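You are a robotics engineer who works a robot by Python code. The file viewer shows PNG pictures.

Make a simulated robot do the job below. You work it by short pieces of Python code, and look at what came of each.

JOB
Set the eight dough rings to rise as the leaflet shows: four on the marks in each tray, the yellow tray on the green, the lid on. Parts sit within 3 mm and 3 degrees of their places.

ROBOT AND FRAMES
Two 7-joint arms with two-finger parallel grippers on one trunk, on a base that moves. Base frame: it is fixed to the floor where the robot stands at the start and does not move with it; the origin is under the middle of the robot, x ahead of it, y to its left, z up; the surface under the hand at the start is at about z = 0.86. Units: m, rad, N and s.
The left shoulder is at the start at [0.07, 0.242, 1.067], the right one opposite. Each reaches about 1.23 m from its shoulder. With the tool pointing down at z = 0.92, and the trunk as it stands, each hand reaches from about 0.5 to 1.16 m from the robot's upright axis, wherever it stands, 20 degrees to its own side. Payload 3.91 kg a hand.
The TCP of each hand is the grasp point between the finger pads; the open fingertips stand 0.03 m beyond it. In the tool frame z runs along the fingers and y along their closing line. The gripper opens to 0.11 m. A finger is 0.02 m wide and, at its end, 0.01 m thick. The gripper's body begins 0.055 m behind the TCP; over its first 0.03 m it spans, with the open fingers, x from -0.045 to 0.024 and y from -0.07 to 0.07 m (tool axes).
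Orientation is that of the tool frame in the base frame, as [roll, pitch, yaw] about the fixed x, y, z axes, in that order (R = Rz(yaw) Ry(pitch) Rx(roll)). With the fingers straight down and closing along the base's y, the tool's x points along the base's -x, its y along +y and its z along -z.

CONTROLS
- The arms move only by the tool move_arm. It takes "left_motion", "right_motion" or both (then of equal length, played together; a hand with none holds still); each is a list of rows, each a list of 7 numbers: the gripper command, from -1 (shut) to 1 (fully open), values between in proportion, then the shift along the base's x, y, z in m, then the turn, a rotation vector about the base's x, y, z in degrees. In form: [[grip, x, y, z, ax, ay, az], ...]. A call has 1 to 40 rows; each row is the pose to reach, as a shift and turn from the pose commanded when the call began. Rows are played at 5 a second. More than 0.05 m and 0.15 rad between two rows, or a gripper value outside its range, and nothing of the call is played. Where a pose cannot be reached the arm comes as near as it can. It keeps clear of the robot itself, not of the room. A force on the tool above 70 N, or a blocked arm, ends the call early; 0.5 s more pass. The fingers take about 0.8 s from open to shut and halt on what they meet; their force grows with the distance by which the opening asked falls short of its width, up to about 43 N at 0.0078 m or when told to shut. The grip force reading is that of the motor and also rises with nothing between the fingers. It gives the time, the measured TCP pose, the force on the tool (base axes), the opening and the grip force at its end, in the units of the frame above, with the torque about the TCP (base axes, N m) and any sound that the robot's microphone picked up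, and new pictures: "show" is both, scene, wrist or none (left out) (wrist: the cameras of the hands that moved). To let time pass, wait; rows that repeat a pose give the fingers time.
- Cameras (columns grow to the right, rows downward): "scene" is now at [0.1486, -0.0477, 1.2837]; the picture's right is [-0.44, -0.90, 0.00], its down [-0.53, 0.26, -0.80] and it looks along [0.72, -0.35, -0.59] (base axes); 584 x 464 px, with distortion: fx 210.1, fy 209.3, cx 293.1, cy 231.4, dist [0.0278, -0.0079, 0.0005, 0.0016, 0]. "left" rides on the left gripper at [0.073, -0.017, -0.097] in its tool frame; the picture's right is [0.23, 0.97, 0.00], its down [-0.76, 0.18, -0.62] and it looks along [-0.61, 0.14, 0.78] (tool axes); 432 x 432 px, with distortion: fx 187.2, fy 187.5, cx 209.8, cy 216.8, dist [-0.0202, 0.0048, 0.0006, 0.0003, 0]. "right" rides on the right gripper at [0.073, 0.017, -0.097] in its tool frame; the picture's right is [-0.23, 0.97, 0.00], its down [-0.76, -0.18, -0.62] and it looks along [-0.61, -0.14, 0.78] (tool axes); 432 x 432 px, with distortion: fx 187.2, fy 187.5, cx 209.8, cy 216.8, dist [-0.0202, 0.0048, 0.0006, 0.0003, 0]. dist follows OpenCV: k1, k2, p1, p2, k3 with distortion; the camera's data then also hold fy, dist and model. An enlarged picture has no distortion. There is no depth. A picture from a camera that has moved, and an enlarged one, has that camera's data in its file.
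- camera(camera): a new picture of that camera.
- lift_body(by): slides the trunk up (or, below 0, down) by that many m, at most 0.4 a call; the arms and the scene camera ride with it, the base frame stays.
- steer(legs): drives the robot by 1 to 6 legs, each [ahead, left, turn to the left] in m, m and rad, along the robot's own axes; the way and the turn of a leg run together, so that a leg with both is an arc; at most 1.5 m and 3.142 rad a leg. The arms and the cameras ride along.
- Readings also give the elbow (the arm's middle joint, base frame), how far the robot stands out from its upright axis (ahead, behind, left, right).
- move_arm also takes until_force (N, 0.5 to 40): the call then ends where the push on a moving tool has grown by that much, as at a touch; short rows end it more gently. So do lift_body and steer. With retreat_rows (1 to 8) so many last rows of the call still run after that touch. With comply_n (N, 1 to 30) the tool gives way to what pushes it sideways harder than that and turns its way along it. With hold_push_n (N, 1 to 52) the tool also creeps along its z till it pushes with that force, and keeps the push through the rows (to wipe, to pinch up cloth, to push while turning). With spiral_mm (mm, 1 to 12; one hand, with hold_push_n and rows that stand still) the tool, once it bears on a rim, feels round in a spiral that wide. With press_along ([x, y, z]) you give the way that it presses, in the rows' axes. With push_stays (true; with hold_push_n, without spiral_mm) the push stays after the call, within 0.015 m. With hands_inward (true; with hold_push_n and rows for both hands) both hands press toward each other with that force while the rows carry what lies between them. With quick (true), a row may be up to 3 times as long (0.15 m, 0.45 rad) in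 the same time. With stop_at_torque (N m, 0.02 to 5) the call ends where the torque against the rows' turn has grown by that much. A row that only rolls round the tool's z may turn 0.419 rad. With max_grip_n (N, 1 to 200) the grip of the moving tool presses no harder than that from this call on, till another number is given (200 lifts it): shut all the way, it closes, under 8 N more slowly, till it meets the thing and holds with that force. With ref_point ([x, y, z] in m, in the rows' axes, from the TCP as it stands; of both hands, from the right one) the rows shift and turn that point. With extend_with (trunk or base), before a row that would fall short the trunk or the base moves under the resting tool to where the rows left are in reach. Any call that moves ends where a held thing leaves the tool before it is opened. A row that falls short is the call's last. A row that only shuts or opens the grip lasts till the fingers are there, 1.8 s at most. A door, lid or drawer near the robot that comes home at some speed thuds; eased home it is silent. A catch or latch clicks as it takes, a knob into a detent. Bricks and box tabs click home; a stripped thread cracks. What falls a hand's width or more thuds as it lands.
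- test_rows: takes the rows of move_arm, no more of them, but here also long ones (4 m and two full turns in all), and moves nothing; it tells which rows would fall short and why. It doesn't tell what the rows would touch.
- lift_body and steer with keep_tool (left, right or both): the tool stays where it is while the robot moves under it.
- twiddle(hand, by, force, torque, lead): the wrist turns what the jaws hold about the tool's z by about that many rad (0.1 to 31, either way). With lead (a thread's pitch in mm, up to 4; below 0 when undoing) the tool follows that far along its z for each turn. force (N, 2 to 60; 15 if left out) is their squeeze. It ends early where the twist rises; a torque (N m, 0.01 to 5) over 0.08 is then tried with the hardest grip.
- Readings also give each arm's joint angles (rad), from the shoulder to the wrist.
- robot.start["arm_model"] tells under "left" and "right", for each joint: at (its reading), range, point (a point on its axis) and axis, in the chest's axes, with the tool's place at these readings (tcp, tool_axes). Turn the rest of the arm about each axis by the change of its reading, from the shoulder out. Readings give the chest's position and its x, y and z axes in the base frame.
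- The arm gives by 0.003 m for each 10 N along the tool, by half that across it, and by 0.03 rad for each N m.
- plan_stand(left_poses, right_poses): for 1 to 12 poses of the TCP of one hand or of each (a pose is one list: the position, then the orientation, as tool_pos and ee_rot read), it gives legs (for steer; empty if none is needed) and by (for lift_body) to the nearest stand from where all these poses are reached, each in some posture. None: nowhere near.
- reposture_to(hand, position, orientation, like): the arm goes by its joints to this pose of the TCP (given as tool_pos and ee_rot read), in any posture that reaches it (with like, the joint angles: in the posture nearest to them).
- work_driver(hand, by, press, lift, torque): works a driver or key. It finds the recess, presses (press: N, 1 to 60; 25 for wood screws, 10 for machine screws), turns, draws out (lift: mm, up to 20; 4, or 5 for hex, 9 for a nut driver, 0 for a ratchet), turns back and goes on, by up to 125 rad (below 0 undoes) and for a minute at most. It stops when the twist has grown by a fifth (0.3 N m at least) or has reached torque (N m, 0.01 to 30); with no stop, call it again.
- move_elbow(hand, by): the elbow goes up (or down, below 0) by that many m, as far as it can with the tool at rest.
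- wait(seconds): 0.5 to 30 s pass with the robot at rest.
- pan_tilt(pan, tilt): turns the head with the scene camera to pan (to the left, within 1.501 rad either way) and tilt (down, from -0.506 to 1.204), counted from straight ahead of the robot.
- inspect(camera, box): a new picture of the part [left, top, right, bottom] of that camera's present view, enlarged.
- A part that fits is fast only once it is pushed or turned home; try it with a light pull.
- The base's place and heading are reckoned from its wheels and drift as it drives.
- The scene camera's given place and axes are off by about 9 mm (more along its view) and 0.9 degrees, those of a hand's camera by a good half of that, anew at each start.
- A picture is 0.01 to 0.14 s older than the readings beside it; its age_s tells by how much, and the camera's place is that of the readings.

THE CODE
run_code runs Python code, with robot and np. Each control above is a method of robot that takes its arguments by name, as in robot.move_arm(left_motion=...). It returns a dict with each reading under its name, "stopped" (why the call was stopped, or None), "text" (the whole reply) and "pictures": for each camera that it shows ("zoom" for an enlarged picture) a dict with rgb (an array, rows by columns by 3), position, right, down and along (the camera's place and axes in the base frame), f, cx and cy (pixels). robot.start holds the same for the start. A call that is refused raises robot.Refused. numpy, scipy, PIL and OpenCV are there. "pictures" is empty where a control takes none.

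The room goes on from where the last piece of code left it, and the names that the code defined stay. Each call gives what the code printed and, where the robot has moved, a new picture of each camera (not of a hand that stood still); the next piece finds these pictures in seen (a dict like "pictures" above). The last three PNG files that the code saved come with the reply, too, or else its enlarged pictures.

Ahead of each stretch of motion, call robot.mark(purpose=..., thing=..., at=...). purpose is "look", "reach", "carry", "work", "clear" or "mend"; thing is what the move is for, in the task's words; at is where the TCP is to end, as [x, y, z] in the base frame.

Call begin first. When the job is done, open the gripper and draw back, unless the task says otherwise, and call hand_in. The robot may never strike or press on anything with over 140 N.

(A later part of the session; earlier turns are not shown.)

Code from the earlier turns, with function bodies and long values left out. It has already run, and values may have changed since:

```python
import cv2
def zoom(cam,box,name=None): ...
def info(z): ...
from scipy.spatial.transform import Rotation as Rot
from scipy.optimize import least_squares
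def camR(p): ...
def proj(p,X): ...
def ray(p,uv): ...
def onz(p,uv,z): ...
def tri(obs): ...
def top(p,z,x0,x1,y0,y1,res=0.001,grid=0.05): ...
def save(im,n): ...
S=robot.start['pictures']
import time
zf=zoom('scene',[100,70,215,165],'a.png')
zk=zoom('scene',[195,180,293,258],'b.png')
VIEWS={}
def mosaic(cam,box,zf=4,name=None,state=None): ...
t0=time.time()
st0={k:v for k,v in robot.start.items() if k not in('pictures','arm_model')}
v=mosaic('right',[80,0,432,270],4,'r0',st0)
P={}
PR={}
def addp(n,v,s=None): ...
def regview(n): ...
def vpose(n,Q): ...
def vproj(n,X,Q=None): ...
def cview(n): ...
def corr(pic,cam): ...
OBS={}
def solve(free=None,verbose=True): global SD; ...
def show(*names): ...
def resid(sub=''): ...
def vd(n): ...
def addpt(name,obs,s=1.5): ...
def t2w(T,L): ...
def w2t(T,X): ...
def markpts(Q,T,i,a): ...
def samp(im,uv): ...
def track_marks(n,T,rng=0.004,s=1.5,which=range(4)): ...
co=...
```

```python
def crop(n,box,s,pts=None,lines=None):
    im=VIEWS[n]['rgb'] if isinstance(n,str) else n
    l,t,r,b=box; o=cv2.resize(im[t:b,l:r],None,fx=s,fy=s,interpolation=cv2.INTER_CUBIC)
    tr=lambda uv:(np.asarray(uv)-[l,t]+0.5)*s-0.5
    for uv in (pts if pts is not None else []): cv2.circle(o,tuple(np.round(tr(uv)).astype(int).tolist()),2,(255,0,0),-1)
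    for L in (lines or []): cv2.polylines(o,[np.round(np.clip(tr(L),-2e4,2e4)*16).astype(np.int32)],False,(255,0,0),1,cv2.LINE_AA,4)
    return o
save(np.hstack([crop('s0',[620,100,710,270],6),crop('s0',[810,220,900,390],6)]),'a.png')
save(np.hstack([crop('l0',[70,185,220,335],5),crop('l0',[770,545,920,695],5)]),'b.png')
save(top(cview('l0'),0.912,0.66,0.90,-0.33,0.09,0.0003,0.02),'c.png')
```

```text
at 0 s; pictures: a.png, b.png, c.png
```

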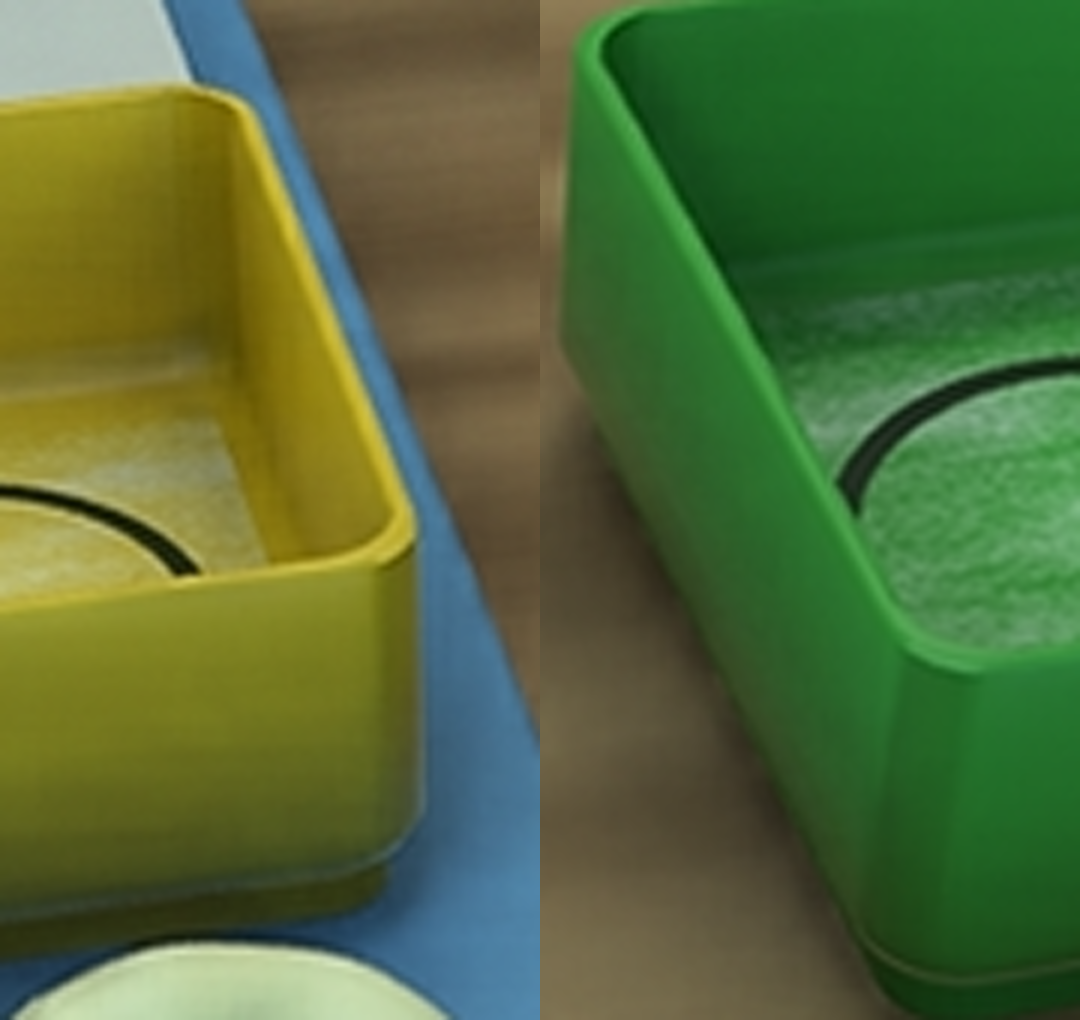

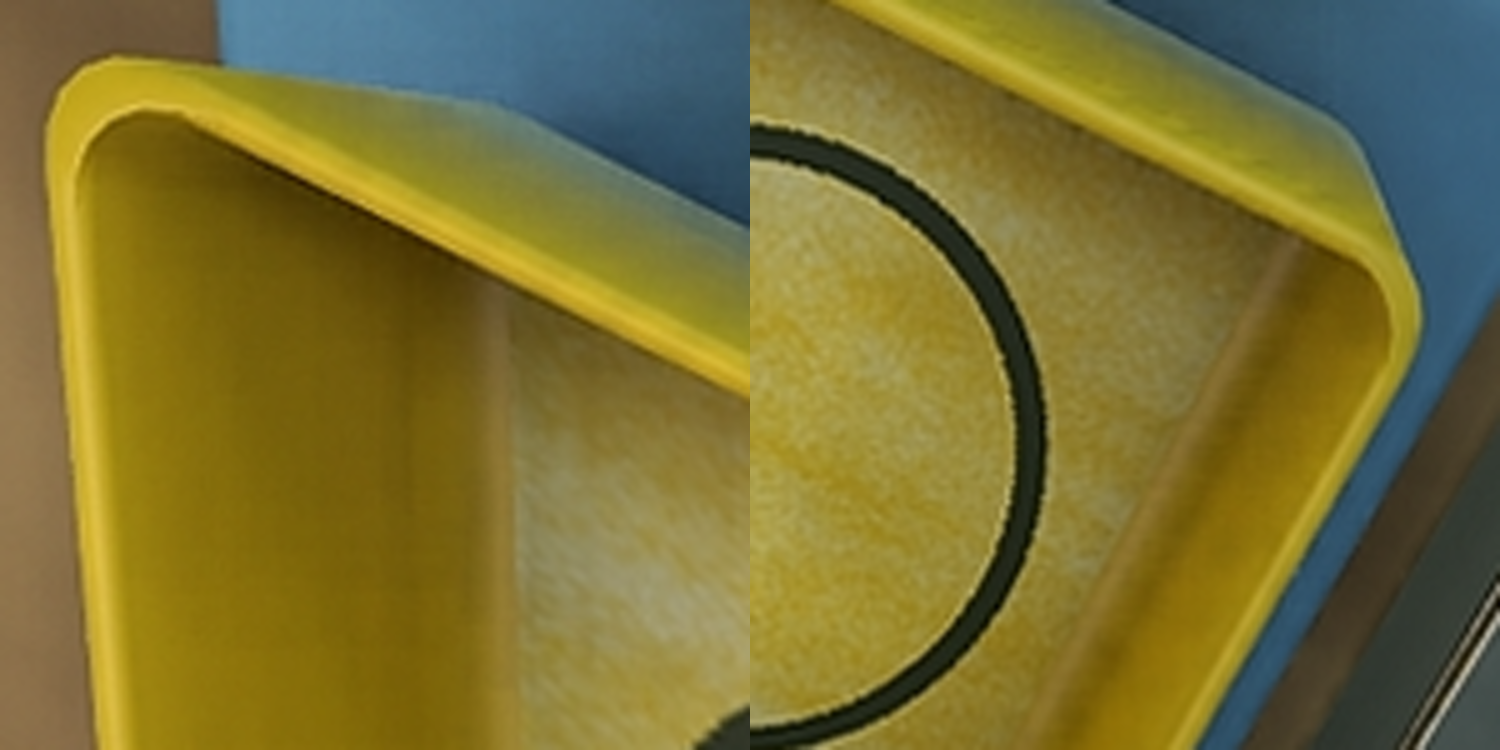

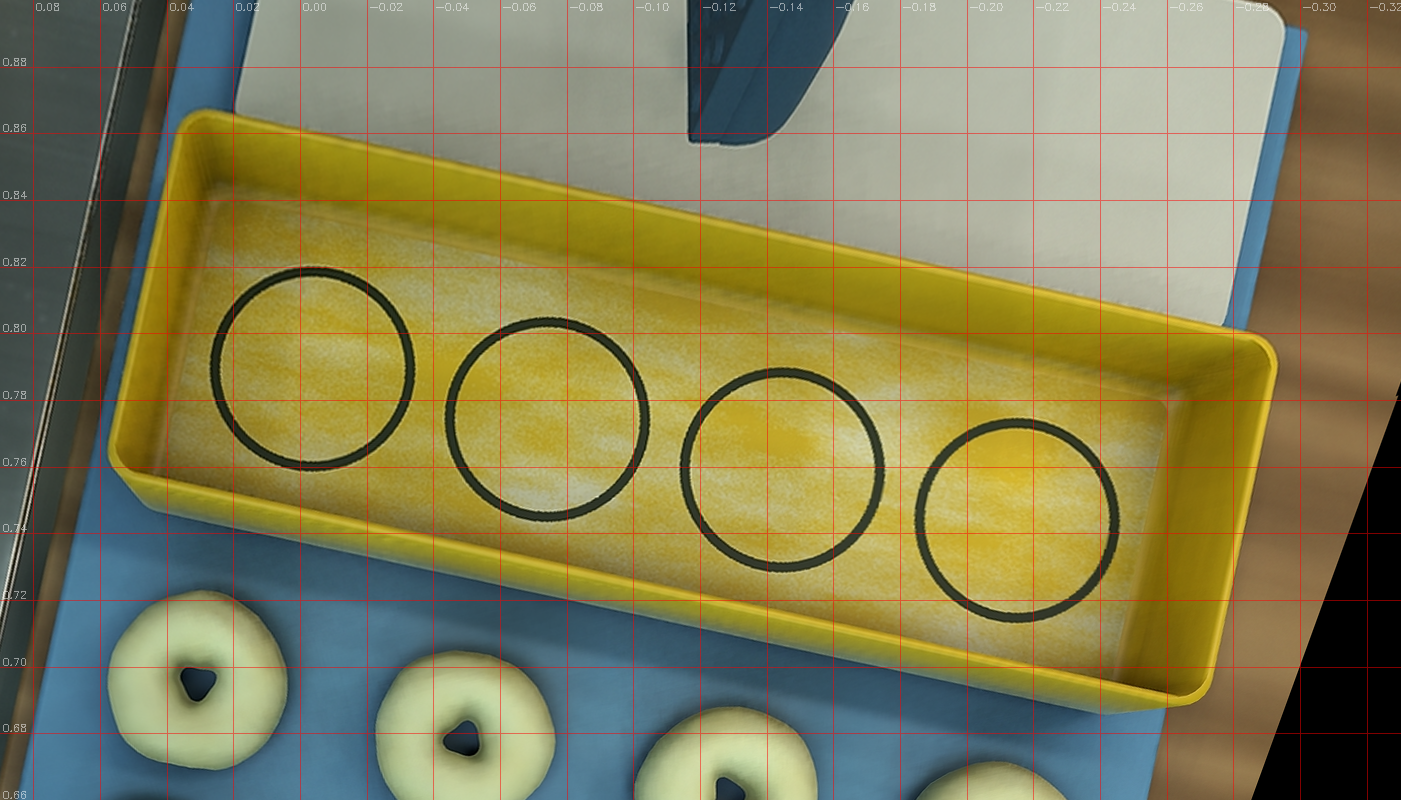

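```python
from scipy.ndimage import gaussian_filter1d as g1
def chroma(c): return c/(c.sum(-1,keepdims=True)+15)
FEAT={'Y':lambda c:(chroma(c)[...,1]-chroma(c)[...,2])*4,'G':lambda c:(chroma(c)[...,1]-chroma(c)[...,0]*.6-chroma(c)[...,2]*.4)*4,
      'ring':lambda c:c[...,0]/120,'lid':lambda c:(c[...,0]+c[...,2]*.3)/150,'blue':lambda c:c[...,2]/100}
def edges(n,uv,nr,rng,feat,thr=0.25):
    # finds the fall of feat going outward along nr
    ts=np.arange(-rng-3,rng+3.01,0.5); U=uv[:,None]+nr[:,None]*ts[None,:,None]; tg=np.stack([-nr[:,1],nr[:,0]],-1)
    cs=[samp(VIEWS[n]['rgb'],U+tg[:,None]*o) for o in(-1,0,1)]; col=sum(cs)/3
    ok=np.min([c.sum(-1).min(1) for c in cs],0)>8
    if feat is None: g=np.linalg.norm(g1(col,1.5,axis=1,order=1),axis=-1)/100
    else: g=-g1(FEAT[feat](col),1.5,axis=1,order=1)
    j=g[:,6:-6].argmax(1)+6; k=np.arange(len(uv)); a,b,c=g[k,j-1],g[k,j],g[k,j+1]
    off=np.clip(0.5*(a-c)/(a-2*b+c-1e-12),-1,1); st=sum(g[k,j+o] for o in range(-4,5))
    ok&=(st>thr)&(b>=a)&(b>=c)
    return ok,uv+nr*(ts[j]+off*0.5)[:,None]
def rectpts(d,side,t):
    # side 0 far(+u) 1 near 2 left(+w) 3 right
    su=np.array([1,-1,0,0])[side]; sw=np.array([0,0,1,-1])[side]
    return np.stack([np.where(su!=0,su*d[0],t*(d[0]-0.012)),np.where(sw!=0,sw*d[1],t*(d[1]-0.012)),0*t+d[2]],-1),np.stack([su,sw,0*su],-1)
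def track_rect(n,T,dn,sides,feat,rng=6,s=1.0,thr=0.25,dfun=None,tag='',deps=(),mask=None):
    side=[];t=[]
    for sd_ in sides:
        if isinstance(sd_,int): sd_=(sd_,-1,1)
        m=max(3,int((30 if sd_[0]<2 else 12)*(sd_[2]-sd_[1])/2)); side+=[sd_[0]]*m; t+=list(np.linspace(sd_[1],sd_[2],m))
    side=np.array(side);t=np.array(t); df=dfun or (lambda Q:Q[dn])
    L,o=rectpts(df(P),side,t); uv=vproj(n,t2w(P[T],L)); tg=vproj(n,t2w(P[T],rectpts(df(P),side,t+1e-3)[0]))-uv
    tg/=np.linalg.norm(tg,axis=1)[:,None]+1e-12; nr=np.stack([tg[:,1],-tg[:,0]],-1); nr*=np.sign(((vproj(n,t2w(P[T],L+o*1e-3))-uv)*nr).sum(1))[:,None]
    ok,M=edges(n,uv,nr,rng,feat,thr)
    if mask is not None: ok&=mask(uv)
    side,t,nr,M=side[ok],t[ok],nr[ok],M[ok]; key=dn+tag+T+'@'+n
    if ok.sum()<3: OBS.pop(key,None); return 0
    OBS[key]=((lambda Q:((vproj(n,t2w(Q[T],rectpts(df(Q),side,t)[0]),Q)-M)*nr).sum(1)/s),[T,dn]+list(deps)+vd(n)); return int(ok.sum())
addp('tsh',[0.002],[.01]); addp('tft',[0.0035,-0.006],[.002,.01])
dsh=lambda Q:[Q['td'][0],Q['td'][1],Q['tsh'][0]]
dft=lambda Q:[Q['td'][0]-Q['tft'][0],Q['td'][1]-Q['tft'][0],Q['tft'][1]]
P['td'][:]=[0.057,0.170,0.0405]
for T,n in co: track_marks(n,T,0.002,0.7)
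for rng in(8,4):
    print(track_rect('l0','Y','td',[0,2,3],'Y',rng),track_rect('s0','Y','td',[0,2,3],'Y',rng),track_rect('r0','Y','td',[0],'Y',rng),track_rect('r0','G','td',[0,2,3],'G',rng),track_rect('s0','G','td',[0,3],'G',rng),
      track_rect('l0','Y','tsh',[1],'Y',rng,dfun=dsh,deps=['td']),track_rect('r0','Y','tsh',[1,3],'Y',rng,dfun=dsh,deps=['td']),track_rect('s0','G','tsh',[2],'G',rng,dfun=dsh,deps=['td']),
      track_rect('s0','G','tft',[1],'G',rng,dfun=dft,deps=['td']),track_rect('s0','Y','tft',[1],'Y',rng,dfun=dft,deps=['td']))
    solve()
show('G','Y','td','tsh','tft','mk'); resid('t')
# rings
addp('rd',[0.0175,0.012,0.012],[.003,.003,.003]); addp('rz',[0.877],[.02])
r_s0={0:(681,378),1:(524,405),2:(351,431),3:(166,454),4:(657,294),5:(511,315),6:(359,338),7:(198,361)}
def ringC(Q,name):
    v=Q[name]; return np.array([v[0],v[1],Q['rz'][0]]) if len(v)==2 else v[:3]
def ring_sil(n,C,m=60):
    p,R=vpose(n,P); d=C-p; D=np.linalg.norm(d); d/=D; e1=np.cross(d,[1,0.3,0.1]); e1/=np.linalg.norm(e1); e2=np.cross(d,e1)
    a=np.linspace(0,2*np.pi,m,endpoint=False); E=np.cos(a)[:,None]*e1+np.sin(a)[:,None]*e2; N=E.copy(); Rm,ra,rb=P['rd']
    for it in range(8):
        h=np.linalg.norm(N[:,:2],axis=1); q=np.sqrt(ra**2*h**2+rb**2*N[:,2]**2); s=(Rm*h+q)/D; N=E*np.sqrt(1-s*s)[:,None]-d*s[:,None]
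    X=C+np.stack([N[:,0]*(Rm/h+ra**2/q),N[:,1]*(Rm/h+ra**2/q),rb**2*N[:,2]/q],-1)
    nr=(N@R)[:,:2]; nr/=np.linalg.norm(nr,axis=1)[:,None]; return vproj(n,X),nr,X
RM={}
def track_ring(n,name,rng=8,feat='ring',s=0.0012,thr=0.25,mask=None,cf=None,deps=None):
    cf=cf or (lambda Q:ringC(Q,name))
    uv,nr,X=ring_sil(n,cf(P)); ok,M=edges(n,uv,nr,rng,feat,thr)
    if mask is not None: ok&=mask(uv)&mask(M)
    key=name+'@'+n
    if ok.sum()<12: OBS.pop(key,None); return 0
    v=VIEWS[n]; M=M[ok];nr=nr[ok]; RM[key]=M
    Nc=np.c_[nr,-((M-[v['cx'],v['cy']])/v['f']*nr).sum(1)]; Nc/=np.linalg.norm(Nc,axis=1)[:,None]
    def f(Q):
        p,R=vpose(n,Q); N=Nc@R.T; Rm,ra,rb=Q['rd']; h=np.linalg.norm(N[:,:2],axis=1)
        return (N@(cf(Q)-p)+Rm*h+np.sqrt(ra**2*h**2+rb**2*N[:,2]**2))/s
    OBS[key]=(f,(deps or [name,'rz'])+['rd']+vd(n)); return int(ok.sum())
for i,uv in r_s0.items(): addp('R%d'%i,onz(cview('s0'),uv,0.877)[0,:2])
for rng in(14,6):
    print([[track_ring(n,'R%d'%i,rng) for i in range(8)] for n in('s0','l0','r0')]); solve()
show('rd','rz',*['R%d'%i for i in range(8)],'m_scene','m_left','m_right','G','Y'); resid('R')
def toolT(st,h): return np.array(st[h+'_tool_pos']),Rot.from_euler('xyz',st[h+'_ee_rot']).as_matrix()
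def fing(st,h):
    p,R=toolT(st,h); w=st[h+'_gripper_width']/2
    return [np.array([[.01,s*w,-.05],[.01,s*w,.03],[-.01,s*w,.03],[-.01,s*w,-.05]])@R.T+p for s in(1,-1)]+[np.array([[.01,s*w,.03],[.01,s*(w+.01),.03],[.01,s*(w+.01),-.05]])@R.T+p for s in(1,-1)]
save(crop('r0',[0,560,1300,1100],1,lines=[vproj('r0',L) for L in fing(st0,'right')]),'a.png')
save(crop('l0',[200,650,1330,1200],1,lines=[vproj('l0',L) for L in fing(st0,'left')]),'b.png')
zfr=zoom('scene',[355,62,453,140])
save(np.hstack([crop(z['rgb'],[0,0,584,462],1.3,lines=[proj(corr(z,'scene'),L) for L in fing(st0,h)]) for z,h in((zf,'left'),(zfr,'right'))]),'c.png')
```

```text
54 53 14 53 42 30 14 12 30 30
54 53 15 53 42 30 20 12 30 30
G [0.5399, -0.4874, 0.8652, -0.2127] +- [0.0026, 0.0024, 0.0037, 0.0034]
Y [0.7783, -0.1189, 0.8731, -0.2134] +- [0.0029, 0.0024, 0.0038, 0.0034]
td [0.0577, 0.1706, 0.0378] +- [0.0004, 0.0011, 0.0003]
tsh [0.0013] +- [0.0003]
tft [0.004, -0.01] +- [0.0008, 0.0007]
mk [0.0801, 0.0325] +- [0.0005, 0.0002]
{'matNL@s0': (2, 0.75), 'matNL@l0': (2, 0.67), 'matFR@s0': (2, 0.2), 'matFR@l0': (2, 0.11), 'matFL@s0': (2, 0.1), 'matFL@l0': (2, 0.1), 'lfdot@s0': (2, 0.05), 'lfdot@r0': (2, 0.03), 'tdY@l0': (54, 0.2), 'tdY@s0': (53, 0.71), 'tdY@r0': (15, 0.52), 'tdG@r0': (53, 0.42), 'tdG@s0': (42, 0.55), 'tshY@l0': (30, 0.12), 'tshY@r0': (20, 0.42), 'tshG@s0': (12, 1.09), 'tftG@s0': (30, 0.17), 'tftY@s0': (30, 0.33)}
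[[60, 58, 60, 60, 60, 60, 60, 55], [0, 0, 37, 41, 28, 51, 54, 57], [0, 0, 0, 0, 33, 0, 0, 0]]
[[59, 59, 60, 60, 60, 60, 60, 54], [0, 14, 43, 60, 37, 59, 60, 60], [17, 0, 0, 0, 51, 0, 0, 0]]
rd [0.0187, 0.0108, 0.013] +- [0.0018, 0.0018, 0.0008]
rz [0.8762] +- [0.0036]
R0 [0.5638, -0.2114] +- [0.0024, 0.0021]
R1 [0.5825, -0.1241] +- [0.0025, 0.0023]
R2 [0.6016, -0.0361] +- [0.0026, 0.0026]
R3 [0.6281, 0.0537] +- [0.0027, 0.003]
R4 [0.6418, -0.2284] +- [0.0025, 0.0021]
R5 [0.6605, -0.1405] +- [0.0026, 0.0022]
R6 [0.6794, -0.0533] +- [0.0027, 0.0025]
R7 [0.6983, 0.0343] +- [0.0028, 0.0029]
m_scene [-0.0043, 0.0011, 0.0021, 0.0107, 0.0006, -0.0029] +- [0.0026, 0.0028, 0.0036, 0.0019, 0.003, 0.0022]
m_left [-0.001, -0.0055, -0.0034, -0.0015, -0.0046, 0.0052] +- [0.0025, 0.0022, 0.0029, 0.0022, 0.0026, 0.0028]
m_right [0.0017, 0.0047, 0.001, -0.0022, 0.0036, 0.0026] +- [0.0027, 0.0022, 0.0029, 0.0019, 0.0024, 0.0028]
G [0.5401, -0.4861, 0.8679, -0.2129] +- [0.0026, 0.0024, 0.0036, 0.0034]
Y [0.777, -0.12, 0.876, -0.2124] +- [0.0029, 0.0024, 0.0036, 0.0034]
{'matFR@s0': (2, 0.3), 'matFR@l0': (2, 0.16), 'lfBR@s0': (2, 0.34), 'lfBR@r0': (2, 0.21), 'R0@s0': (59, 0.43), 'R1@s0': (59, 0.46), 'R2@s0': (60, 0.36), 'R3@s0': (60, 0.41), 'R4@s0': (60, 0.29), 'R5@s0': (60, 0.43), 'R6@s0': (60, 0.36), 'R7@s0': (54, 0.49), 'R2@l0': (43, 0.48), 'R3@l0': (60, 0.47), 'R4@l0': (37, 0.51), 'R5@l0': (59, 0.51), 'R6@l0': (60, 0.47), 'R7@l0': (60, 0.47), 'R4@r0': (51, 0.35), 'R1@l0': (14, 0.32), 'R0@r0': (17, 0.36)}
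at 0 s; pictures: a.png, b.png, c.png
```

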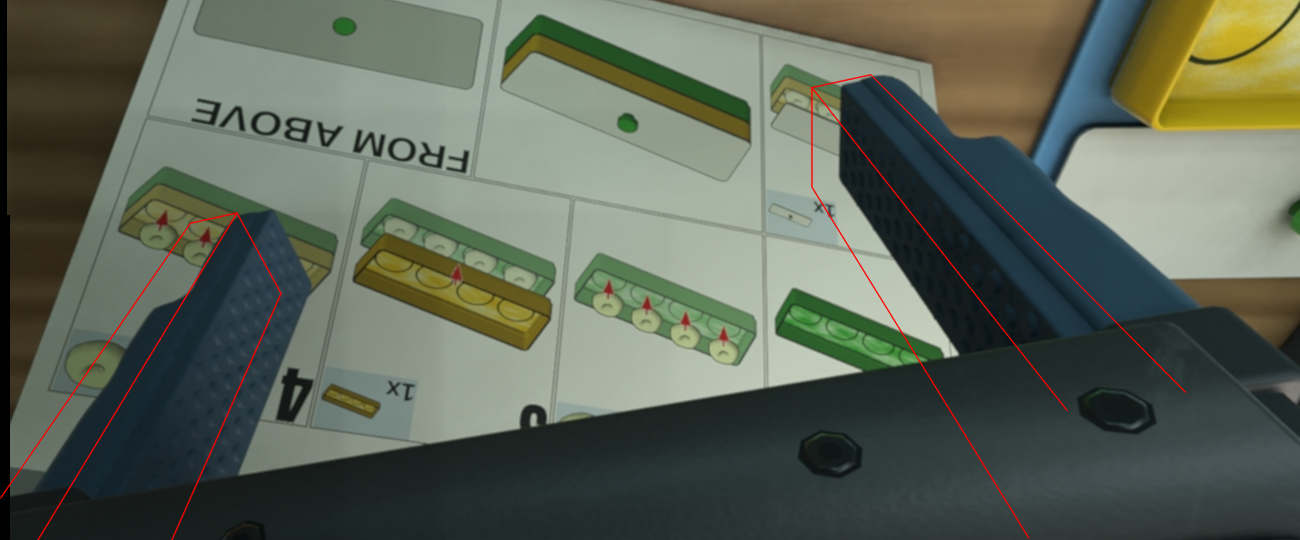

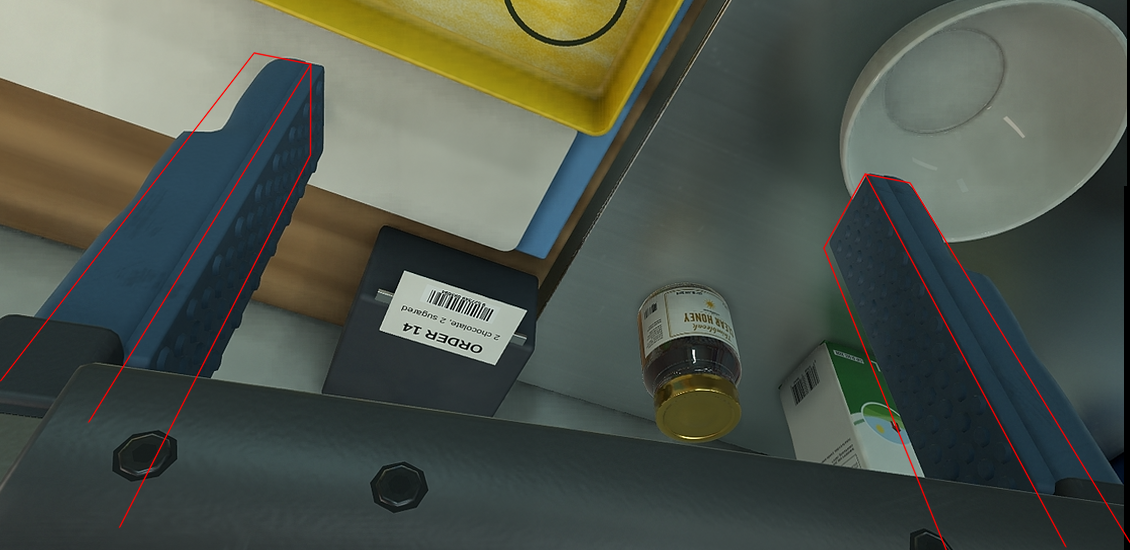

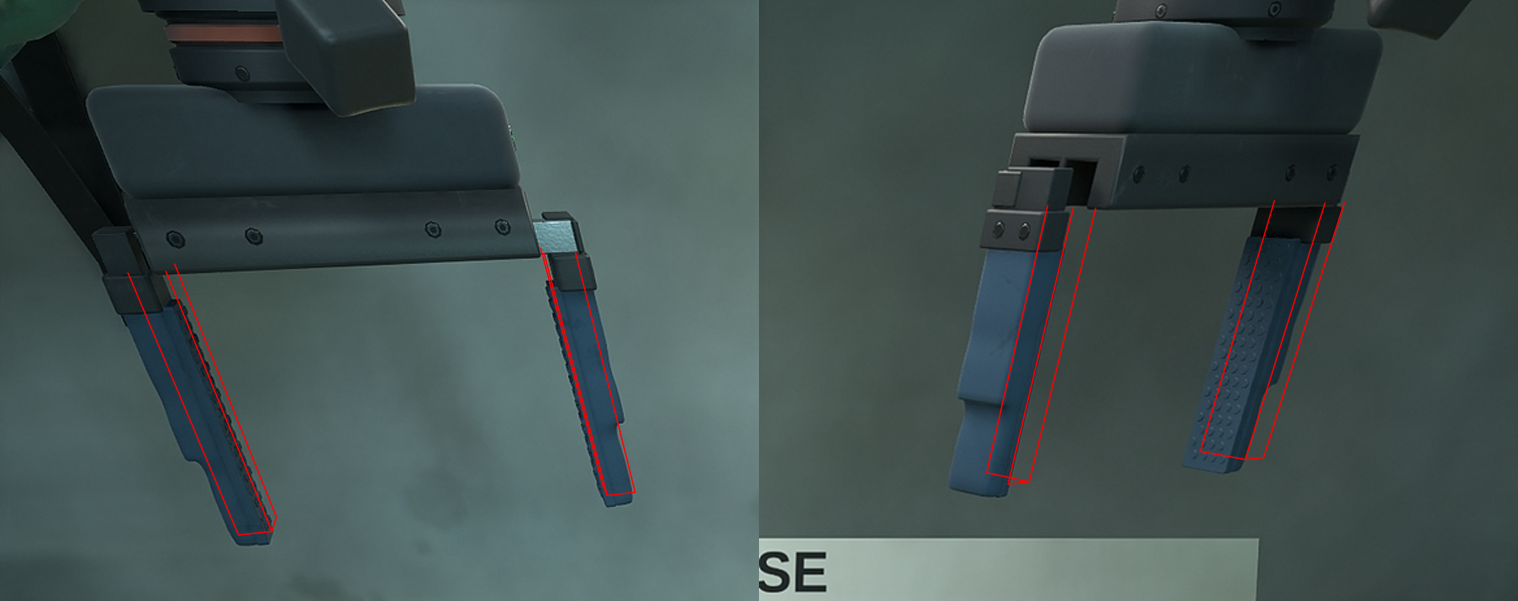

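```python
def gcrop(n,c,h=20,s=8):
    im=VIEWS[n]['rgb']; l=max(0,int(c[0])-h);t=max(0,int(c[1])-h); l=min(l,im.shape[1]-2*h); t=min(t,im.shape[0]-2*h)
    o=crop(n,[l,t,l+2*h,t+2*h],s); o=(255*(o/255)**0.6).astype(np.uint8)
    p=((np.array(c)-[l,t]+.5)*s-.5).astype(int); cv2.drawMarker(o,tuple(p.tolist()),(255,0,0),cv2.MARKER_CROSS,10,1); cv2.putText(o,'%s %s'%(n,c),(3,12),0,0.4,(255,255,0),1); return o
for n,z in(('sfl',zf),('sfr',zfr)):
    VIEWS[n]=dict(z,cam='scene',state=st0); regview(n)
FP={'r0':('right',{(1,1):(841,647),(-1,1):(840,738),(1,-1):(273,770),(-1,-1):(311,846)},{1:(830,1014),2:(1116,970)}),
    'l0':('left',{(1,-1):(524,716),(-1,-1):(523,797),(1,1):(1067,825),(-1,1):(1031,893)},{-2:(345,1105),-1:(599,1137),1:(1134,1200)}),
    'sfl':('left',{(1,1):(207,418),(1,-1):(468,390)},{2:(135,184),1:(195.5,181.5),-1:(333,176.5),-2:(387,174.5)}),
    'sfr':('right',{(1,1):(205,374),(1,-1):(360,363),(-1,-1):(326,358)},{2:(291.5,134),1:(327.5,133.5),-1:(409,133),-2:(440,133)})}
rows=[]
for n,(h,a,b) in FP.items():
    ims=[gcrop(n,uv,20,5) for uv in list(a.values())+list(b.values())]
    ims+=[ims[0]*0]*(7-len(ims)); rows.append(np.hstack(ims))
save(np.vstack(rows),'a.png')
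```

```text
at 0 s; pictures: a.png
```

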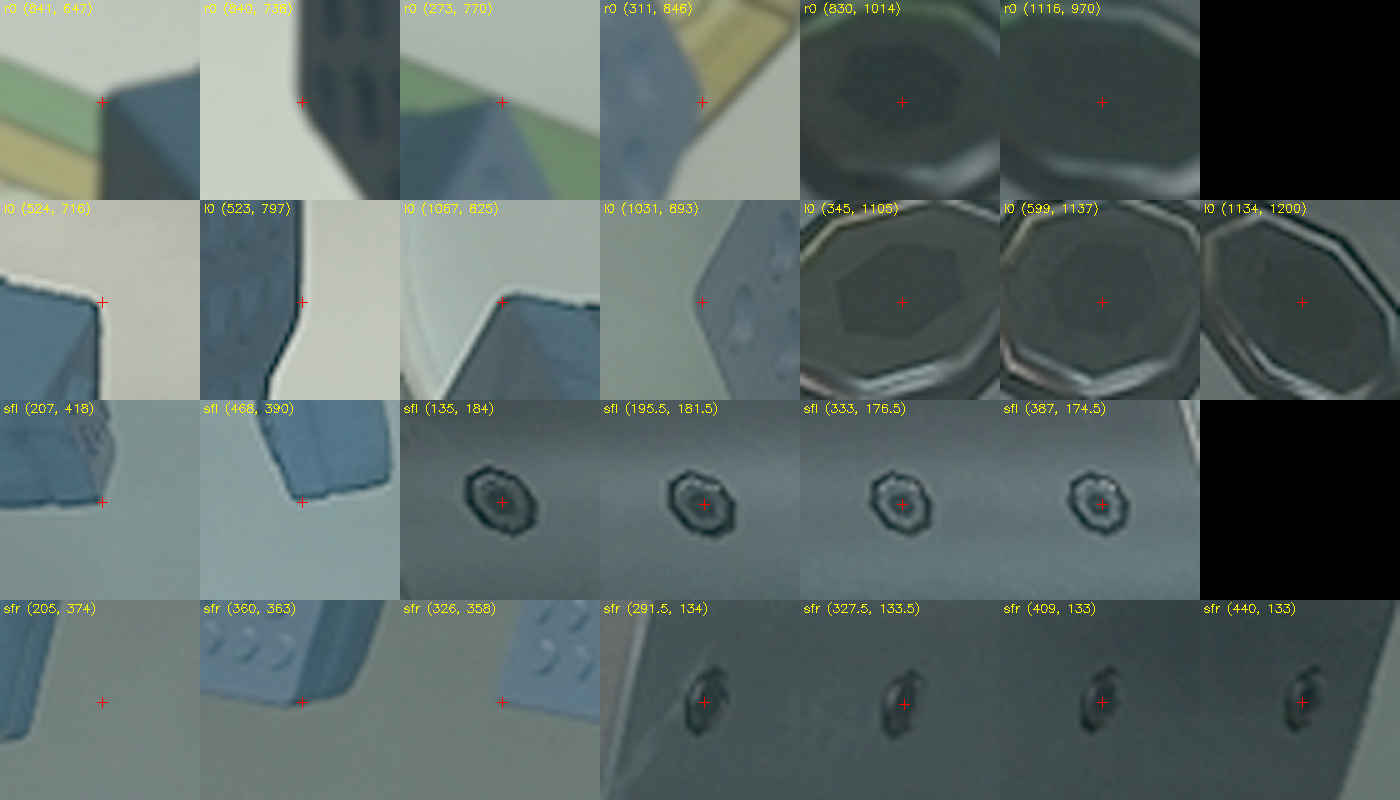

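```python
FP={'r0':('right',{(1,1):(841,646),(-1,1):(839.5,739),(1,-1):(273.5,770),(-1,-1):(312,847)},{1:(829.5,1011.5),2:(1116,968)}),
    'l0':('left',{(1,-1):(523.5,715.5),(-1,-1):(523,799),(1,1):(1067.3,823.5),(-1,1):(1029.5,893)},{-2:(344.5,1103),-1:(599,1135),1:(1134.5,1198)}),
    'sfl':('left',{(1,1):(207,418),(1,-1):(467,389.7)},{2:(135,184),1:(195.3,181.5),-1:(333,176.4),-2:(386.6,174.4)}),
    'sfr':('right',{(1,1):(190,381),(1,-1):(358.5,364),(-1,-1):(325.5,359)},{2:(291.7,134),1:(327.3,133.5),-1:(409,133),-2:(440.8,132.7)})}
MT={}
for n,h in(('r0','right'),('l0','left')):
    p,R=toolT(st0,h); MT[h]=(R.T@(VIEWS[n]['position']-p),R.T@VIEWS[n]['R']); print(h,MT[h][0].round(4),MT[h][1].T.round(4))
addp('ft',[0.01,0,0.03],[.001,.001,.001]); addp('scr',[0.024,-0.065,0.025,0.047],[.01]*4)
def tproj(n,L,Q):
    v=VIEWS[n]; p,R=MT[v['cam']]; m=Q['m_'+v['cam']]; c=(np.asarray(L).reshape(-1,3)-p-R@m[:3])@(R@cv2.Rodrigues(m[3:])[0])
    return c[:,:2]/c[:,2:]*v['f']+[v['cx'],v['cy']]
def add_tool_pts(n,h,a,b):
    st=VIEWS[n]['state']; w=st[h+'_gripper_width']/2; M=np.array(list(a.values())+list(b.values()),float); p,R=toolT(st,h)
    def L(Q):
        f=Q['ft'];s=Q['scr']; return np.array([[i*f[0],j*(w+f[1]),f[2]] for i,j in a]+[[s[0],np.sign(k)*s[1+abs(k)],s[1]] for k in b])
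    if VIEWS[n]['cam']==h:
        sg=np.array([1.0]*len(a)+[2.5]*len(b))[:,None]
        OBS['tool@'+n]=((lambda Q:((tproj(n,L(Q),Q)-M)/sg).ravel()),['ft','scr','m_'+h])
    else: OBS['tool'+h+'@'+n]=((lambda Q:((vproj(n,L(Q)@R.T+p,Q)-M)/0.7).ravel()),['ft','scr']+vd(n))
for n,(h,a,b) in FP.items(): add_tool_pts(n,h,a,b)
# non-robust start for the new terms
keep={k:OBS[k] for k in OBS if k.startswith('tool')}
for sc in(20,5,2,1):
    for k,(f,d) in keep.items(): OBS[k]=((lambda Q,f=f,sc=sc:f(Q)/sc),d)
    solve()
show('ft','scr','rd','rz',*['R%d'%i for i in range(8)],'m_scene','m_left','m_right','G','Y','td','tft','mk','matNL','lfBL','knob',*['v_'+n for n in VIEWS]); resid('tool')
```

```text
right [ 0.0735  0.0173 -0.0969] [[-2.260e-01  9.741e-01 -3.000e-04]
 [-7.634e-01 -1.773e-01 -6.211e-01]
 [-6.051e-01 -1.401e-01  7.837e-01]]
left [ 0.0741 -0.0186 -0.0976] [[ 0.2278  0.9737 -0.0028]
 [-0.7607  0.1762 -0.6248]
 [-0.6078  0.1444  0.7808]]
ft [0.0096, 0.001, 0.0306] +- [0.0001, 0.0001, 0.0009]
scr [0.0232, -0.0636, 0.0253, 0.0461] +- [0.0002, 0.0009, 0.0001, 0.0001]
rd [0.0188, 0.0109, 0.0131] +- [0.0018, 0.0018, 0.0008]
rz [0.8779] +- [0.0011]
R0 [0.5614, -0.2146] +- [0.0005, 0.0004]
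R1 [0.5804, -0.1268] +- [0.0006, 0.0004]
R2 [0.5997, -0.0383] +- [0.0006, 0.0004]
R3 [0.6265, 0.0519] +- [0.0006, 0.0005]
R4 [0.6398, -0.2319] +- [0.0005, 0.0004]
R5 [0.6588, -0.1435] +- [0.0005, 0.0004]
R6 [0.6779, -0.0558] +- [0.0006, 0.0004]
R7 [0.697, 0.0324] +- [0.0006, 0.0005]
m_scene [-0.0011, 0.0005, -0.0032, 0.0122, 0.0018, -0.0021] +- [0.0008, 0.0012, 0.0008, 0.0016, 0.0011, 0.001]
m_left [-0.0023, -0.0051, -0.008, -0.0021, -0.007, 0.0052] +- [0.0002, 0.0006, 0.0008, 0.0018, 0.0013, 0.0011]
m_right [-0.0043, 0.0063, -0.0036, -0.0019, 0.002, 0.0039] +- [0.0002, 0.0006, 0.0008, 0.0015, 0.0011, 0.0011]
G [0.5371, -0.491, 0.8696, -0.2145] +- [0.0005, 0.0004, 0.0011, 0.001]
Y [0.776, -0.123, 0.8778, -0.2137] +- [0.0006, 0.0004, 0.0011, 0.001]
td [0.0577, 0.1706, 0.0378] +- [0.0001, 0.0002, 0.0001]
tft [0.0037, -0.01] +- [0.0008, 0.0007]
mk [0.0801, 0.0325] +- [0.0001, 0.0]
matNL [0.5939, 0.1098, 0.8652] +- [0.0008, 0.0009, 0.0016]
lfBL [0.7524, -0.3993, 0.8637] +- [0.0012, 0.0008, 0.0018]
knob [0.9002, -0.1577, 0.8985] +- [0.0018, 0.0014, 0.0019]
v_s0 [0.0, 0.0, 0.0, -0.0005, 0.0004, 0.0002] +- [0.0003, 0.0003, 0.0003, 0.0008, 0.0007, 0.0008]
v_l0 [0.0, 0.0, -0.0, -0.0004, 0.0003, 0.0005] +- [0.0003, 0.0003, 0.0003, 0.0009, 0.0009, 0.0009]
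v_r0 [0.0, -0.0, 0.0, -0.0002, 0.0005, -0.0] +- [0.0003, 0.0003, 0.0003, 0.0009, 0.0009, 0.0009]
v_sfl [-0.0001, -0.0, -0.0, 0.0004, -0.0004, -0.0001] +- [0.0003, 0.0003, 0.0003, 0.0008, 0.0008, 0.0009]
v_sfr [0.0, 0.0, 0.0, 0.0002, 0.0001, -0.0001] +- [0.0003, 0.0003, 0.0003, 0.0008, 0.0008, 0.0009]
{'tool@r0': (12, 0.49), 'tool@l0': (14, 0.59), 'toolleft@sfl': (12, 0.18), 'toolright@sfr': (14, 0.7)}
at 0 s; pictures: none, as the robot has not moved
```

```python
RD=np.diag([-1.,1,-1])
def Ryaw(deg): return Rot.from_euler('z',deg,degrees=True).as_matrix()@RD
def tool_from_cam(pic,h):
    R=camR(pic)@MT[h][1].T; return pic['position']-R@MT[h][0],R
CMD={h:[np.array(st0[h+'_tool_pos']),RD.copy(),1.0] for h in('left','right')}
def gw(w): return w/0.055-1
def mkrows(h,poses):
    p0,R0,_=CMD[h]
    return [[float(np.clip(g,-1,1))]+(np.asarray(p)-p0).tolist()+np.degrees(Rot.from_matrix(R@R0.T).as_rotvec()).tolist() for p,R,g in poses]
def markc(T,i): return t2w(P[T],[0,(i-1.5)*P['mk'][0],0])[0]
YAW=np.degrees(P['G'][3])+50
poses=[]
for i in range(8): poses+=[(np.r_[P['R%d'%i],0.902],Ryaw(YAW),0.4)]
for i in range(4): poses+=[(markc('G',i)+[0,0,0.035],Ryaw(YAW),0.4),(markc('G',i)+[0,0,0.15],Ryaw(YAW),0.4)]
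print(robot.test_rows(right_motion=mkrows('right',poses))['text'])
ty=np.degrees(P['G'][3])
poses=[(t2w(P['Y'],[-0.056,0,0.04])[0],Ryaw(ty),0),(t2w(P['G'],[-0.056,0,0.12])[0],Ryaw(ty),0),(t2w(P['G'],[-0.056,0,0.078])[0],Ryaw(ty),0),(P['knob']+[0,0,0.015],Ryaw(ty),0),(t2w(P['G'],[0,0,0.12])[0],Ryaw(ty),0)]
print(robot.test_rows(right_motion=mkrows('right',poses))['text'])
print(robot.test_rows(left_motion=mkrows('left',[([0.66,0.30,1.19],RD,1)]))['text'])
save(top(corr(S['scene'],'scene'),0.9,-0.1,1.3,-1.3,0.7,0.002,0.1),'a.png')
```

```text
right hand would fall short: row 3, 4, 5, 7, 8, 9 (row 3: joint 1, 2 at its end (1 is at the shoulder); short by 0.005 m and 0.0 rad; another posture of the arm reaches the last pose; with extend_with the robot looks for a place from which the rows are in reach)
right hand would fall short: row 4 (row 4: joint 1, 2 at its end (1 is at the shoulder); short by 0.044 m and 0.0 rad; another posture of the arm reaches the last pose; with extend_with the robot looks for a place from which the rows are in reach)
every row is in reach
at 0 s; pictures: scene, a.png
```

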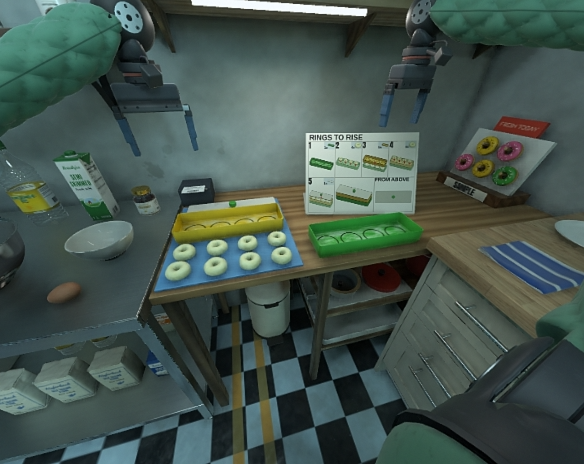

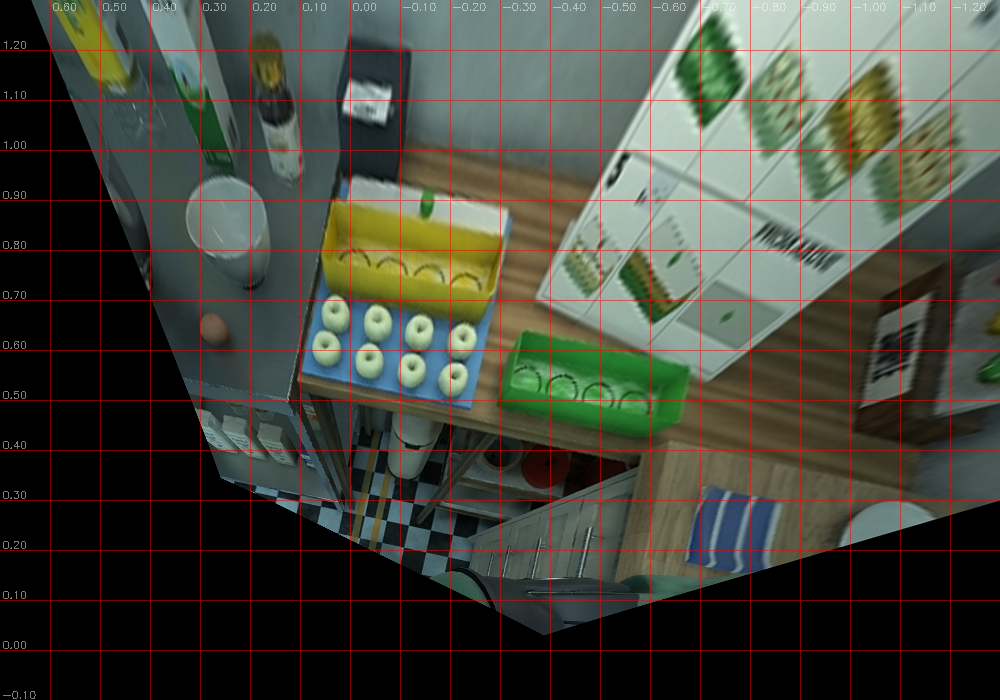

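```python
AM=robot.start['arm_model']; CH=(np.array(st0['chest position']),np.array(st0['chest axes']).T)
def fk(h,q,ch=None):
    ch=ch or CH; m=AM[h]; R=np.eye(3); t=np.zeros(3); pts=[]
    for i in range(7):
        a=np.array(m['axis'][i]); a/=np.linalg.norm(a); p=np.array(m['point'][i]); pts.append(R@p+t)
        Ri=cv2.Rodrigues(a*(q[i]-m['at'][i]))[0]; t=t+R@(p-Ri@p); R=R@Ri
    return ch[0]+ch[1]@(R@m['tcp']+t), ch[1]@R@np.array(m['tool_axes']).T, ch[0]+np.array(pts)@ch[1].T
q0=np.array(st0['right_joint angles']); print(fk('right',q0))
def ik(h,p,R,ql,w=0.01):
    rg=np.array(AM[h]['range'])
    def f(q):
        a,b,_=fk(h,q); return np.r_[(a-p)*3,Rot.from_matrix(b@R.T).as_rotvec(),w*(q-ql)]
    s=least_squares(f,np.clip(ql,rg[:,0]+1e-3,rg[:,1]-1e-3),bounds=(rg[:,0],rg[:,1])); return s.x,np.linalg.norm(s.fun[:6])
np.set_printoptions(precision=4,suppress=True,linewidth=160)
tgt=np.r_[P['R0'],0.99]
for ql in([1.5,1.0,-1.3,1.9,1.7,-1.2,1.0],[1.2,1.0,-1.0,1.9,1.7,-1.2,0.5],[1.7,1.0,-1.6,1.9,1.7,-1.2,0.0],[1.0,1.2,-0.7,1.9,1.7,-1.2,0.0],q0):
    q,e=ik('right',tgt,Ryaw(YAW),np.array(ql)); print(q,e,fk('right',q)[2][3])
    print('   path',np.array([fk('right',q0+(q-q0)*s)[0] for s in np.linspace(0,1,6)]).round(2).tolist())
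for yw in(YAW-100,):
    poses=[(np.r_[P['R%d'%i],0.902],Ryaw(yw),0.4) for i in(3,7,2,6)]
    for i in(3,2,1,0): poses+=[(markc('G',i)+[0,0,0.15],Ryaw(yw),0.4),(markc('G',i)+[0,0,0.07],Ryaw(yw),0.4)]
    print(robot.test_rows(left_motion=mkrows('left',poses))['text'])
```

```text
(array([ 0.60721013, -0.60551586,  1.21779857]), array([[-1.00002864e+00,  2.73211508e-04,  8.51176279e-03],
       [ 2.79872422e-04,  1.00002203e+00, -3.11947986e-03],
       [-8.51234415e-03, -3.21606059e-03, -9.99950414e-01]]), array([[ 0.07031512, -0.1560063 ,  1.06695525],
       [ 0.07031764, -0.24260735,  1.06695215],
       [ 0.07572097, -0.38600193,  1.14274359],
       [ 0.12402788, -0.71516536,  1.32709579],
       [ 0.28286387, -0.70128722,  1.36539342],
       [ 0.60565219, -0.60493928,  1.40782664],
       [ 0.60603476, -0.60505881,  1.35281919]]))
[ 1.6431  1.0006 -1.3948  2.2767  1.7557 -1.7246  0.6358] 6.128501050333444e-05 [ 0.3917 -0.6781  1.0969]
   path [[0.61, -0.61, 1.22], [0.55, -0.65, 1.12], [0.55, -0.6, 1.03], [0.58, -0.48, 0.98], [0.59, -0.33, 0.98], [0.56, -0.21, 0.99]]
[ 1.4462  0.968  -1.1674  2.2767  1.7145 -1.8446  0.6561] 8.34444790911015e-05 [ 0.4043 -0.6688  1.0399]
   path [[0.61, -0.61, 1.22], [0.55, -0.65, 1.12], [0.55, -0.6, 1.03], [0.57, -0.48, 0.98], [0.58, -0.34, 0.97], [0.56, -0.21, 0.99]]
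[ 1.8891  1.0053 -1.6761  2.2766  1.8062 -1.586   0.606 ] 0.0001025043433073679 [ 0.3764 -0.6795  1.1638]
   path [[0.61, -0.61, 1.22], [0.55, -0.65, 1.12], [0.56, -0.59, 1.02], [0.59, -0.46, 0.98], [0.59, -0.31, 0.98], [0.56, -0.21, 0.99]]
[ 1.3231  0.9311 -1.0224  2.2768  1.6858 -1.9302  0.6678] 0.00016125475453266126 [ 0.4127 -0.6576  1.0004]
   path [[0.61, -0.61, 1.22], [0.55, -0.64, 1.12], [0.55, -0.6, 1.03], [0.57, -0.49, 0.98], [0.58, -0.35, 0.97], [0.56, -0.21, 0.99]]
[-0.5654  2.3988  0.6393  2.2768  2.0613 -1.08    0.4108] 0.0001090545196753027 [ 0.317 -0.592  1.4  ]
   path [[0.61, -0.61, 1.22], [0.63, -0.53, 1.19], [0.64, -0.44, 1.15], [0.63, -0.36, 1.1], [0.6, -0.29, 1.04], [0.56, -0.21, 0.99]]
left hand would fall short: row 9, 10, 11, 12 (row 9: the arm would meet the robot's body; short by 0.043 m and 0.0 rad; no clear posture reaches the last pose from here; it does with the base -0.141 m ahead and -0.141 to the left; with extend_with the robot looks for a place from which the rows are in reach)
at 0 s; pictures: scene
```

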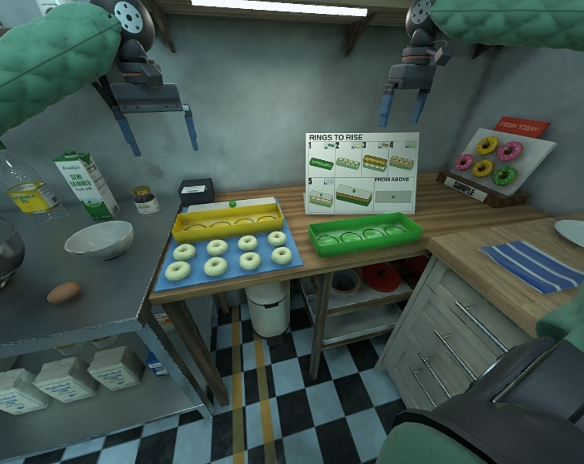

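```python
for s in(0.15,0.2,0.25):
    sh=np.array([0,s,0]); poses=[]
    for r_,m_,dz in((0,0,0),(4,1,0),(1,2,0),(5,3,0),(2,0,.038),(6,1,.038),(3,2,.038),(7,3,.038)):
        if r_==2: poses+=[(t2w(P['Y'],[-0.056,0,0.04])[0]-sh,Ryaw(ty+90),0),(t2w(P['G'],[-0.056,0,0.078])[0]-sh,Ryaw(ty+90),0)]
        poses+=[(np.r_[P['R%d'%r_],0.902]-sh,Ryaw(YAW),0.4),(markc('G',m_)+[0,0,0.035+dz]-sh,Ryaw(YAW),0.4)]
    poses+=[(P['knob']+[0,0,0.015]-sh,Ryaw(YAW),0),(t2w(P['G'],[0,0,0.12])[0]-sh,Ryaw(YAW),0)]
    for a,b in((0,8),(7,14),(14,20)): print(s,a,robot.test_rows(right_motion=mkrows('right',poses[a:b]))['text'])
pl=[np.r_[P['R%d'%i],0.902].tolist()+Rot.from_matrix(Ryaw(YAW)).as_euler('xyz').tolist() for i in(0,3,7)]+[(markc('G',0)+[0,0,.035]).tolist()+Rot.from_matrix(Ryaw(YAW)).as_euler('xyz').tolist()]
print(robot.plan_stand(right_poses=pl)['text'])
nl=np.cross(P['lfBR']-P['lfBL'],P['lfdot']-P['lfBL']); cs=corr(S['scene'],'scene')
for uv in((306,133),(419,132)):
    d=ray(cs,uv)[0]; print(cs['position']+d*((P['lfBL']-cs['position'])@nl)/(d@nl))
save(top(cs,0.0,-0.3,1.2,-1.0,1.0,0.002,0.1),'a.png')
save(top(corr(S['left'],'left'),0.0,-0.3,1.5,-0.5,2.5,0.003,0.2),'b.png')
```

```text
0.15 0 every row is in reach
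0.15 7 every row is in reach
0.15 14 every row is in reach
0.2 0 every row is in reach
0.2 7 every row is in reach
0.2 14 every row is in reach
0.25 0 every row is in reach
0.25 7 every row is in reach
0.25 14 every row is in reach
legs: []
by: 0.0
[ 0.8887 -0.464   1.1241]
[ 0.7111 -0.8437  1.1244]
at 0 s; pictures: scene, a.png, b.png
```

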